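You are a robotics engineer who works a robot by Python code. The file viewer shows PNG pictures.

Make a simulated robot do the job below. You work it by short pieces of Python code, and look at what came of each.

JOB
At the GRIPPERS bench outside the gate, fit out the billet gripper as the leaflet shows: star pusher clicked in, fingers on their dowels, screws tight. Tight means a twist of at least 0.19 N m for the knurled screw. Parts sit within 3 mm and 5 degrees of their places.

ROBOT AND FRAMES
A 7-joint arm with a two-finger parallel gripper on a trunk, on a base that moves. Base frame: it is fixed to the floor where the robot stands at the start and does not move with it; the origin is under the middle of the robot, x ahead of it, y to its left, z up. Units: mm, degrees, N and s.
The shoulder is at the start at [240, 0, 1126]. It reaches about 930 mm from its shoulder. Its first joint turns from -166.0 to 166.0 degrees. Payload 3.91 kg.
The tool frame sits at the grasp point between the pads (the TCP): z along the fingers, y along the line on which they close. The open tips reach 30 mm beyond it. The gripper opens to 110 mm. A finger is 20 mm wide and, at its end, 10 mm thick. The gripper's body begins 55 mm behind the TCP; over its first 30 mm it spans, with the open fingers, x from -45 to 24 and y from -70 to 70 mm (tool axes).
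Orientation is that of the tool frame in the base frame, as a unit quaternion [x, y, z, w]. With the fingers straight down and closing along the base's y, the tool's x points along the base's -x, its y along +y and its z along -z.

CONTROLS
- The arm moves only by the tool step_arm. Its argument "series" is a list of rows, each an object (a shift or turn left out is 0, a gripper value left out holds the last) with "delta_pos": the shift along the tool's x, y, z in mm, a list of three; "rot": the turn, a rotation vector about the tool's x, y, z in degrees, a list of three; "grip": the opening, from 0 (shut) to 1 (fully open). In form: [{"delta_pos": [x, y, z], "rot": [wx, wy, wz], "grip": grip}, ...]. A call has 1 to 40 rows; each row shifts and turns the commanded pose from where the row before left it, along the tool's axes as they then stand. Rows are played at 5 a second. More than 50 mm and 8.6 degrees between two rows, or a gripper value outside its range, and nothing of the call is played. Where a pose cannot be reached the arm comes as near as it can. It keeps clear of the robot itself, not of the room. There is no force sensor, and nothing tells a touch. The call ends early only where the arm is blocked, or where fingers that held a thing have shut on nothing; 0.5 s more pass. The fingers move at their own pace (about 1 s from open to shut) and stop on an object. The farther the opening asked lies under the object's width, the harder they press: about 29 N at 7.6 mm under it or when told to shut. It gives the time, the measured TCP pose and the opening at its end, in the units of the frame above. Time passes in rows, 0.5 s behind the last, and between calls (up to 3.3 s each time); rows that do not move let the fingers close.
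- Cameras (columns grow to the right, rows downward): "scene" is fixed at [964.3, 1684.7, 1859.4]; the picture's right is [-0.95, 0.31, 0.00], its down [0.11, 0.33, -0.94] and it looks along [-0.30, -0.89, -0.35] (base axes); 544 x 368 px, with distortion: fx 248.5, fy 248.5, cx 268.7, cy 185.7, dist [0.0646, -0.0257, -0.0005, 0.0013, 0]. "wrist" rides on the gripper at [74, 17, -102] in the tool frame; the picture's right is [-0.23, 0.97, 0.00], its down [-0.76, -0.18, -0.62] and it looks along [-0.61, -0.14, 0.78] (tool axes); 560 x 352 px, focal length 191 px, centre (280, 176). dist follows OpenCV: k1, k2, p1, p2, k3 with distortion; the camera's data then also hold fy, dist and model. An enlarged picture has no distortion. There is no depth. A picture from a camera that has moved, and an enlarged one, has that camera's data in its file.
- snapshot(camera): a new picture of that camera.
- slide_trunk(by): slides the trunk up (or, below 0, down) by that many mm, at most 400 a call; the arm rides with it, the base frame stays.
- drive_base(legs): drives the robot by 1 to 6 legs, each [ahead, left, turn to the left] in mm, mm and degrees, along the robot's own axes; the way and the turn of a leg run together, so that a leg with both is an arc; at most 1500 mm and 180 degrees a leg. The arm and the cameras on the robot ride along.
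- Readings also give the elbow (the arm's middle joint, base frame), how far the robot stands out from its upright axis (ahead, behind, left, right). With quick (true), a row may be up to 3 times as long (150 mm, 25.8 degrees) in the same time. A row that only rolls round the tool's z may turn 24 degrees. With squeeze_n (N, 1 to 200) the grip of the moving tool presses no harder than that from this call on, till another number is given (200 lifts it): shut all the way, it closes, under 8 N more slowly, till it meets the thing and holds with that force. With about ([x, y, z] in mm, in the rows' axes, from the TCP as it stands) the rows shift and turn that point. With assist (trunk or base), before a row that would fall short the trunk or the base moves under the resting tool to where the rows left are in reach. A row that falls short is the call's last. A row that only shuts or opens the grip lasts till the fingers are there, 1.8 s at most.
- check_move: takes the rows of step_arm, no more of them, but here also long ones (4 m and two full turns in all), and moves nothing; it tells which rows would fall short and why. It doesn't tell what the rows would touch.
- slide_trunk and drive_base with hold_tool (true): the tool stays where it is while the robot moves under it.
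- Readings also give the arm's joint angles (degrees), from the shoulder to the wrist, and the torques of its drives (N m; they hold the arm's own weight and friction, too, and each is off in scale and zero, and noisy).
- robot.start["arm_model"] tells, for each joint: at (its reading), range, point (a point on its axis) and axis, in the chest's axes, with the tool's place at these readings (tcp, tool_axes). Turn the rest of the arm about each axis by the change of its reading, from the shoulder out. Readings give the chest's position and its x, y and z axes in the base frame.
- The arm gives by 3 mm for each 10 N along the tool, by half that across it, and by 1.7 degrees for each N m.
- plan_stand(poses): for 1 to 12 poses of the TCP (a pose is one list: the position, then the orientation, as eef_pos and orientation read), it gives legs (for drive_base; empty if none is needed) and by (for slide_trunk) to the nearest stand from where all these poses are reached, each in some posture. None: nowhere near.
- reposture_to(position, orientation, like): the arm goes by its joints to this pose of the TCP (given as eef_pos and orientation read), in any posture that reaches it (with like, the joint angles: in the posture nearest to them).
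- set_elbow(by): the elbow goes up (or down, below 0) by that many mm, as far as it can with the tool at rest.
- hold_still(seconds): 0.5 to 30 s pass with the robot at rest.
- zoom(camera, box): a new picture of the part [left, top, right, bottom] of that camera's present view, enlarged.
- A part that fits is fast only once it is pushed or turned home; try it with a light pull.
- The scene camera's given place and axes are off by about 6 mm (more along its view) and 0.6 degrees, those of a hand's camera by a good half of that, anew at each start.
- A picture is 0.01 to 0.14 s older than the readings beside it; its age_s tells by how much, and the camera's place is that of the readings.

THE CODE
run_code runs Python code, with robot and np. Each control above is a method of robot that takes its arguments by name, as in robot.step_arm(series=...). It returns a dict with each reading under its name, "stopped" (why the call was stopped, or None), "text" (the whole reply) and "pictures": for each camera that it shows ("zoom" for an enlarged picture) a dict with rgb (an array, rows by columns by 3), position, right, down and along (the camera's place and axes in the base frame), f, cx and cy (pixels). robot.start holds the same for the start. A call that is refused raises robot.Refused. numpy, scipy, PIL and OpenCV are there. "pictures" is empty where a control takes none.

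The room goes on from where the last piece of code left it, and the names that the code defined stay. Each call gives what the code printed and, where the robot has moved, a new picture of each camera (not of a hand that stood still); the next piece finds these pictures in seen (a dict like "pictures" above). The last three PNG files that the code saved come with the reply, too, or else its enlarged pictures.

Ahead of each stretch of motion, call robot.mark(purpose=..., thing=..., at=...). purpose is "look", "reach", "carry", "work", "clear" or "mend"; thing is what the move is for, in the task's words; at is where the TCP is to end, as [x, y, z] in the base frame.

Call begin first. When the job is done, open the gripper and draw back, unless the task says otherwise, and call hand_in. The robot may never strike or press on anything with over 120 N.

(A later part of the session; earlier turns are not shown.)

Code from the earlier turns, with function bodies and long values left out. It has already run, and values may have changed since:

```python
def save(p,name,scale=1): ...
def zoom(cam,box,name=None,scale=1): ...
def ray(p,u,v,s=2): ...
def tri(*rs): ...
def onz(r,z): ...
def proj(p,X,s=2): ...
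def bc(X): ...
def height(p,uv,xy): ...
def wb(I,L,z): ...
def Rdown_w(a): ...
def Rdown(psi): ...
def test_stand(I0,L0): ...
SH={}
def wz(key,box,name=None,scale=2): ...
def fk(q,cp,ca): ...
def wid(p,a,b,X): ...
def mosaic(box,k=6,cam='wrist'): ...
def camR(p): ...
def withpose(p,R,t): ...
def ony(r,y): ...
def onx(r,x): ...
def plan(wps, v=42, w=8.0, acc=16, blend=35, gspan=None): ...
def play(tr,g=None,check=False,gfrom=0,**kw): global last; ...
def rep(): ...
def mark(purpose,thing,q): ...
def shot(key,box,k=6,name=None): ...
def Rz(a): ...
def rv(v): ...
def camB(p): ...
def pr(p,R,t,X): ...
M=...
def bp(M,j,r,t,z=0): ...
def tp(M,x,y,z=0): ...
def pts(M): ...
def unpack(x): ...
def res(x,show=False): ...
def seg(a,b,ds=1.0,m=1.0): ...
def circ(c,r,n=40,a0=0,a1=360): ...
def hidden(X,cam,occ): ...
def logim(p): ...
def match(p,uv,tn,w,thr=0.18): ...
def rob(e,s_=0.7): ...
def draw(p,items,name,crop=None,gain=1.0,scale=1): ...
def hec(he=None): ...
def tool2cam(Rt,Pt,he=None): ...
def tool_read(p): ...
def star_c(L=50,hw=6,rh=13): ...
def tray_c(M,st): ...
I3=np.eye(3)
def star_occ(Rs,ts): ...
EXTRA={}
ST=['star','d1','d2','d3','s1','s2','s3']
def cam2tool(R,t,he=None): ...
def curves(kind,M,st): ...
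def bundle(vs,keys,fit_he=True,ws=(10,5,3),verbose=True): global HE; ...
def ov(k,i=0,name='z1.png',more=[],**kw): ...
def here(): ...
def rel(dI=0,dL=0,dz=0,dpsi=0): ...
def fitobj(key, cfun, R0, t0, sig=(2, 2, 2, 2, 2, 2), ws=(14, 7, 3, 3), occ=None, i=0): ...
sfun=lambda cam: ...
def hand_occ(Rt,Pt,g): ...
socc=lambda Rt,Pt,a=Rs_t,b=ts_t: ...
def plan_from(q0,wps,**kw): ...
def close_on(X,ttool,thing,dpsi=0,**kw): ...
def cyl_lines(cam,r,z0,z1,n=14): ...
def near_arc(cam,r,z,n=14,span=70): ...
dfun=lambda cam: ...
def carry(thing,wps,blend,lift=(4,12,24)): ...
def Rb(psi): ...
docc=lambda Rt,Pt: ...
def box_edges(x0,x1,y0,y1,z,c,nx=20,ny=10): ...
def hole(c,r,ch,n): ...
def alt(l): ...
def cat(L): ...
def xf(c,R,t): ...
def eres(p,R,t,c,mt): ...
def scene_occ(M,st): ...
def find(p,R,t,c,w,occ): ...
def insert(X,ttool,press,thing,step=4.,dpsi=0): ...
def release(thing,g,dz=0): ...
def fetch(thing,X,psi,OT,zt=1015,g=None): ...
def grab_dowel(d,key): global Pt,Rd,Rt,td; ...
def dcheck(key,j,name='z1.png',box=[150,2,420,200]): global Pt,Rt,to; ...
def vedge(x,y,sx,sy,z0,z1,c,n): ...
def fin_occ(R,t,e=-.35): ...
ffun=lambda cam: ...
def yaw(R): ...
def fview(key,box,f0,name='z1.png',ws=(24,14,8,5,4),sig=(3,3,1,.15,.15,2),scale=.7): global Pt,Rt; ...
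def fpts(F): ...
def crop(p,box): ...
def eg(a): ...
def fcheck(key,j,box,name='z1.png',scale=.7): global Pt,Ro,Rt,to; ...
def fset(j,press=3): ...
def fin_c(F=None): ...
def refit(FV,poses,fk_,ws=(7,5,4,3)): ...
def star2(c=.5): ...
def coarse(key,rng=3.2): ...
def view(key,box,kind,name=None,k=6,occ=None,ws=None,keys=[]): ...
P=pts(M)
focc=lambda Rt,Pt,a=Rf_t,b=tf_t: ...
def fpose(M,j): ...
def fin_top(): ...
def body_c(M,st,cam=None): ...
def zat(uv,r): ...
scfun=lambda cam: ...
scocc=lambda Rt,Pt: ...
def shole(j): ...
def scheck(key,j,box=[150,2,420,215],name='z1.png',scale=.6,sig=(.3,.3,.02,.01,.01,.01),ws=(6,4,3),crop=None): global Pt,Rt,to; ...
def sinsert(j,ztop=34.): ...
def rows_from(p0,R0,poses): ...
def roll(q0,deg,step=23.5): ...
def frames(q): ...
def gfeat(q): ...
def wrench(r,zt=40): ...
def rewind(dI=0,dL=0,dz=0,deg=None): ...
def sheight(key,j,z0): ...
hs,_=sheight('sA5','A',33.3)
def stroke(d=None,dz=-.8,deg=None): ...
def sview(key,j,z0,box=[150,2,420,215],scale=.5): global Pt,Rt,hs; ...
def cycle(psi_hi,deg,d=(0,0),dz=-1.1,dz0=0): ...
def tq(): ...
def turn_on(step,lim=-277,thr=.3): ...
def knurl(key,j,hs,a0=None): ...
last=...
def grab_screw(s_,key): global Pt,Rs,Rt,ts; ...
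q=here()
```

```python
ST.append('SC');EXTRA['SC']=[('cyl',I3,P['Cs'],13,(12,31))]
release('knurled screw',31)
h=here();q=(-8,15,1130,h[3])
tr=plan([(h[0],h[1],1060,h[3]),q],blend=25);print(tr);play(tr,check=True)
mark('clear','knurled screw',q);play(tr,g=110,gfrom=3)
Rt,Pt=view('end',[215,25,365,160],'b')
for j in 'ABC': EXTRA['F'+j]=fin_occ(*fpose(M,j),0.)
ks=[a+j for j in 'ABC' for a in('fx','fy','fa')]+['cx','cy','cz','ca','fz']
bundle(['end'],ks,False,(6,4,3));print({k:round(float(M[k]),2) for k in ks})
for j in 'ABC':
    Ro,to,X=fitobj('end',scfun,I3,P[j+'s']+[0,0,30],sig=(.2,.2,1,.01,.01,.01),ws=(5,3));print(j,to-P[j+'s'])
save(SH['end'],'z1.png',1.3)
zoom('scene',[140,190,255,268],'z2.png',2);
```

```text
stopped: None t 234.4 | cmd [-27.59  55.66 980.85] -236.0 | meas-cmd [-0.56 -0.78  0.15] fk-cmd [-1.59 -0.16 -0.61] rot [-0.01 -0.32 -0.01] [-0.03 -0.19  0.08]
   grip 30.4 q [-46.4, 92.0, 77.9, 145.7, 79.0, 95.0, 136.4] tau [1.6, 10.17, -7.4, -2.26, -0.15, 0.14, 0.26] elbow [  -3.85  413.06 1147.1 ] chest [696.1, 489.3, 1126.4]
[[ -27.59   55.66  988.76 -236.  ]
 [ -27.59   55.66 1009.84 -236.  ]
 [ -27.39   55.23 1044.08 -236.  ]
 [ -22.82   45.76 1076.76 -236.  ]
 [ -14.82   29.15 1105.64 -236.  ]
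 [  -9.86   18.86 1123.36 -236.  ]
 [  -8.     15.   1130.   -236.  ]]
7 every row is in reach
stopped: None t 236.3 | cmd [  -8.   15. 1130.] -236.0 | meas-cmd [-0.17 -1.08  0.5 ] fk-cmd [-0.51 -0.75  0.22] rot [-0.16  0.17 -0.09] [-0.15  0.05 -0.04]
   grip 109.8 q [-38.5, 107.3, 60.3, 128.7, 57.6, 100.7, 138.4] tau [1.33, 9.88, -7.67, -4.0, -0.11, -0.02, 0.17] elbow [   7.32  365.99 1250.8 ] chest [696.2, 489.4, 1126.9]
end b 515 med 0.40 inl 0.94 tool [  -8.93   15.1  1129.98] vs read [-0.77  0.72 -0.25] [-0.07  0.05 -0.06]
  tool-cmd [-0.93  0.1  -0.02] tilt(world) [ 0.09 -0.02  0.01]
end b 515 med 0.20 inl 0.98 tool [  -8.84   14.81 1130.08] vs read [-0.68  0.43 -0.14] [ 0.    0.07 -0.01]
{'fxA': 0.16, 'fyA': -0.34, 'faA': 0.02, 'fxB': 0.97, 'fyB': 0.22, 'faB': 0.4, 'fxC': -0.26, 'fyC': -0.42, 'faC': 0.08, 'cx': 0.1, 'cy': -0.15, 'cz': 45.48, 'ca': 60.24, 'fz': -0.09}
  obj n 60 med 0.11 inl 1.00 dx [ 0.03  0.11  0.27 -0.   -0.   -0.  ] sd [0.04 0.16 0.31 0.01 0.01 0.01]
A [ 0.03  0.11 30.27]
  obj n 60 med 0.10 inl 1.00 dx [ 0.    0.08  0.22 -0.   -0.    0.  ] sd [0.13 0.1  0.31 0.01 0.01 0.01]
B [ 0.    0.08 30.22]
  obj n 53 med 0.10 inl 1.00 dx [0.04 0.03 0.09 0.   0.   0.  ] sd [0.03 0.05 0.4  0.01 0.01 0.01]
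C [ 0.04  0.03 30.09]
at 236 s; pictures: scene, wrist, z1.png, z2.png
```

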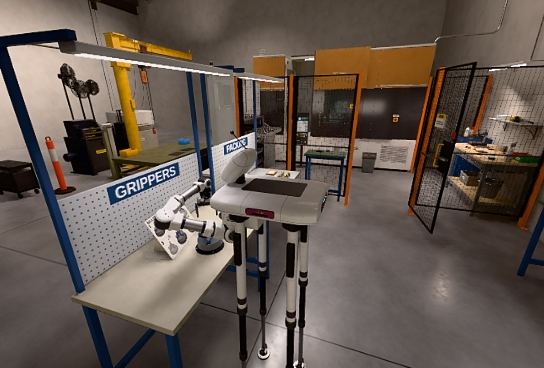

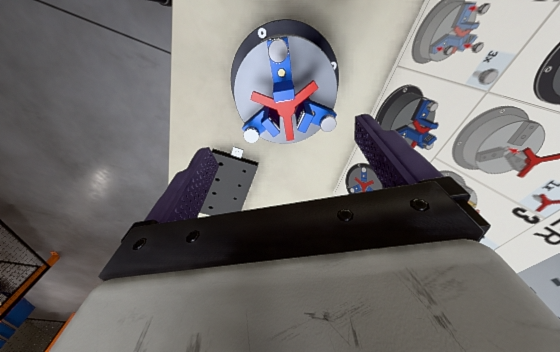

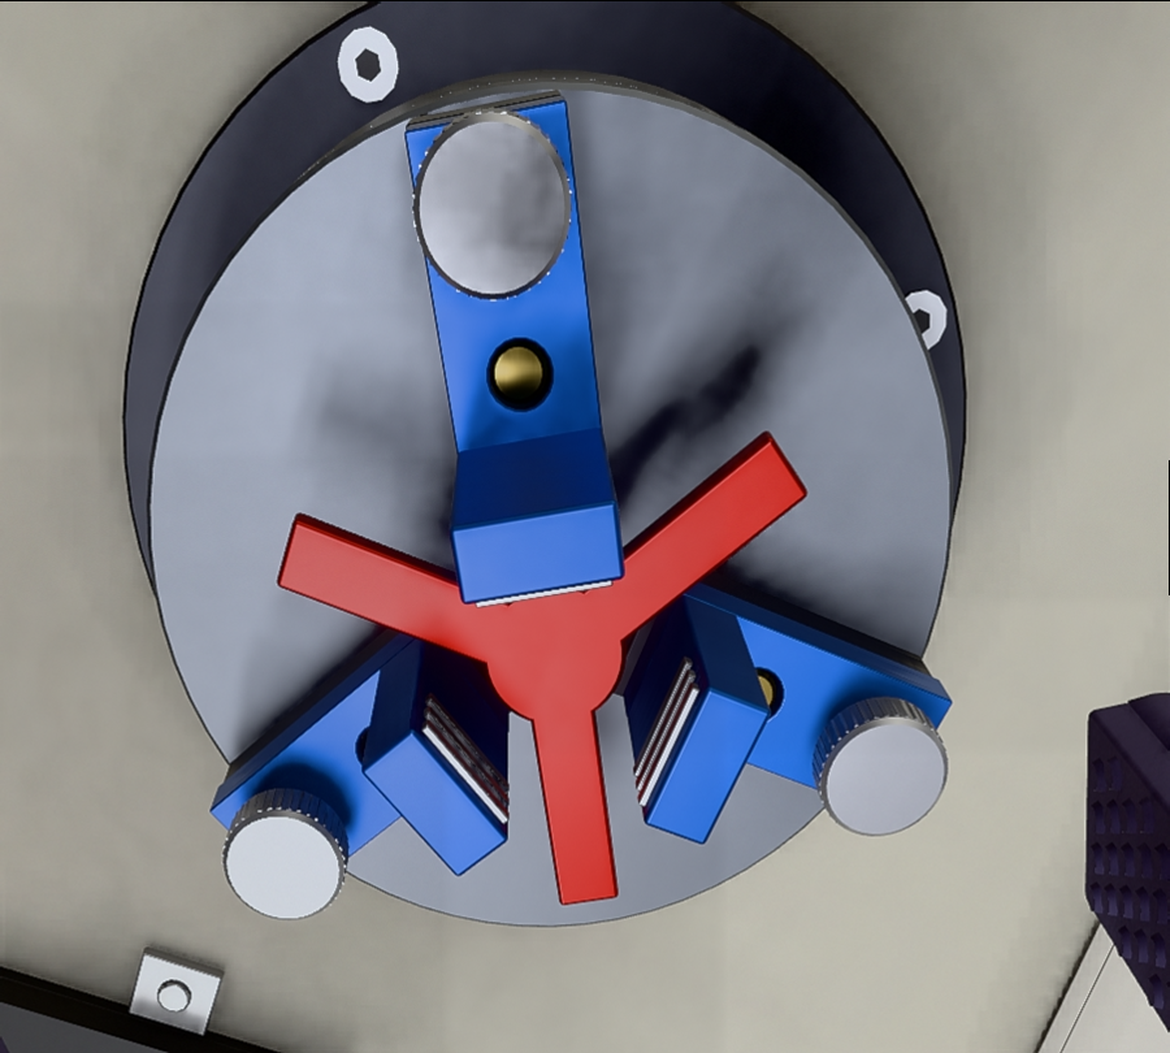

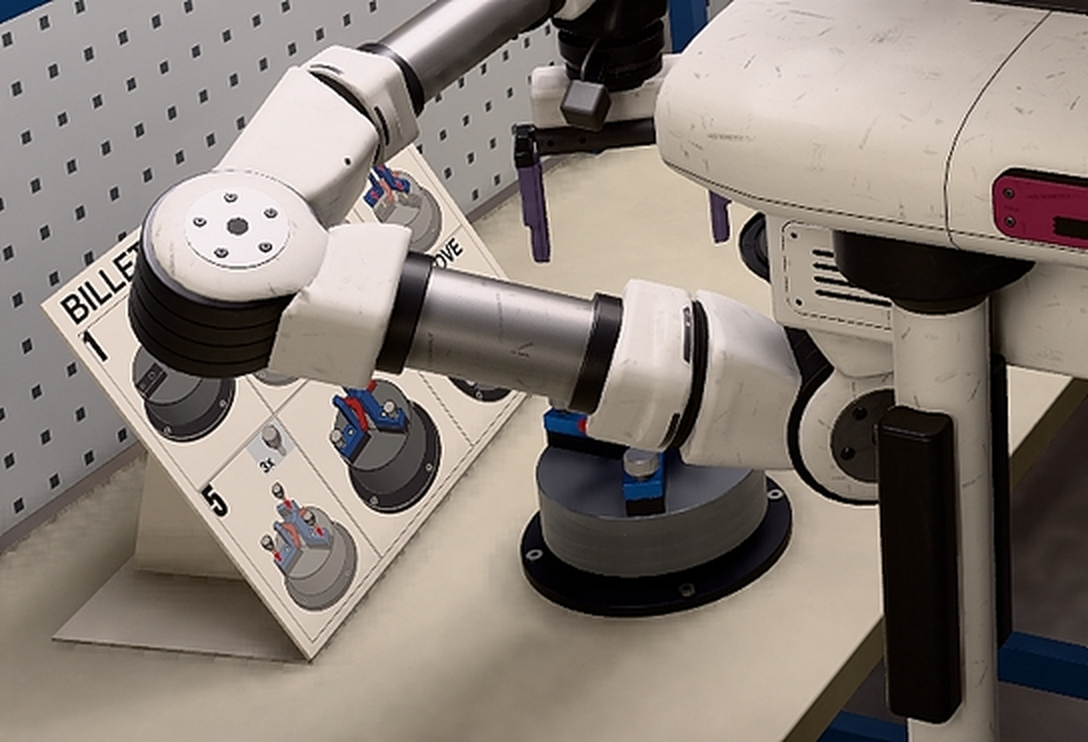

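Request:
hand_in()

```text
Handed in.
```

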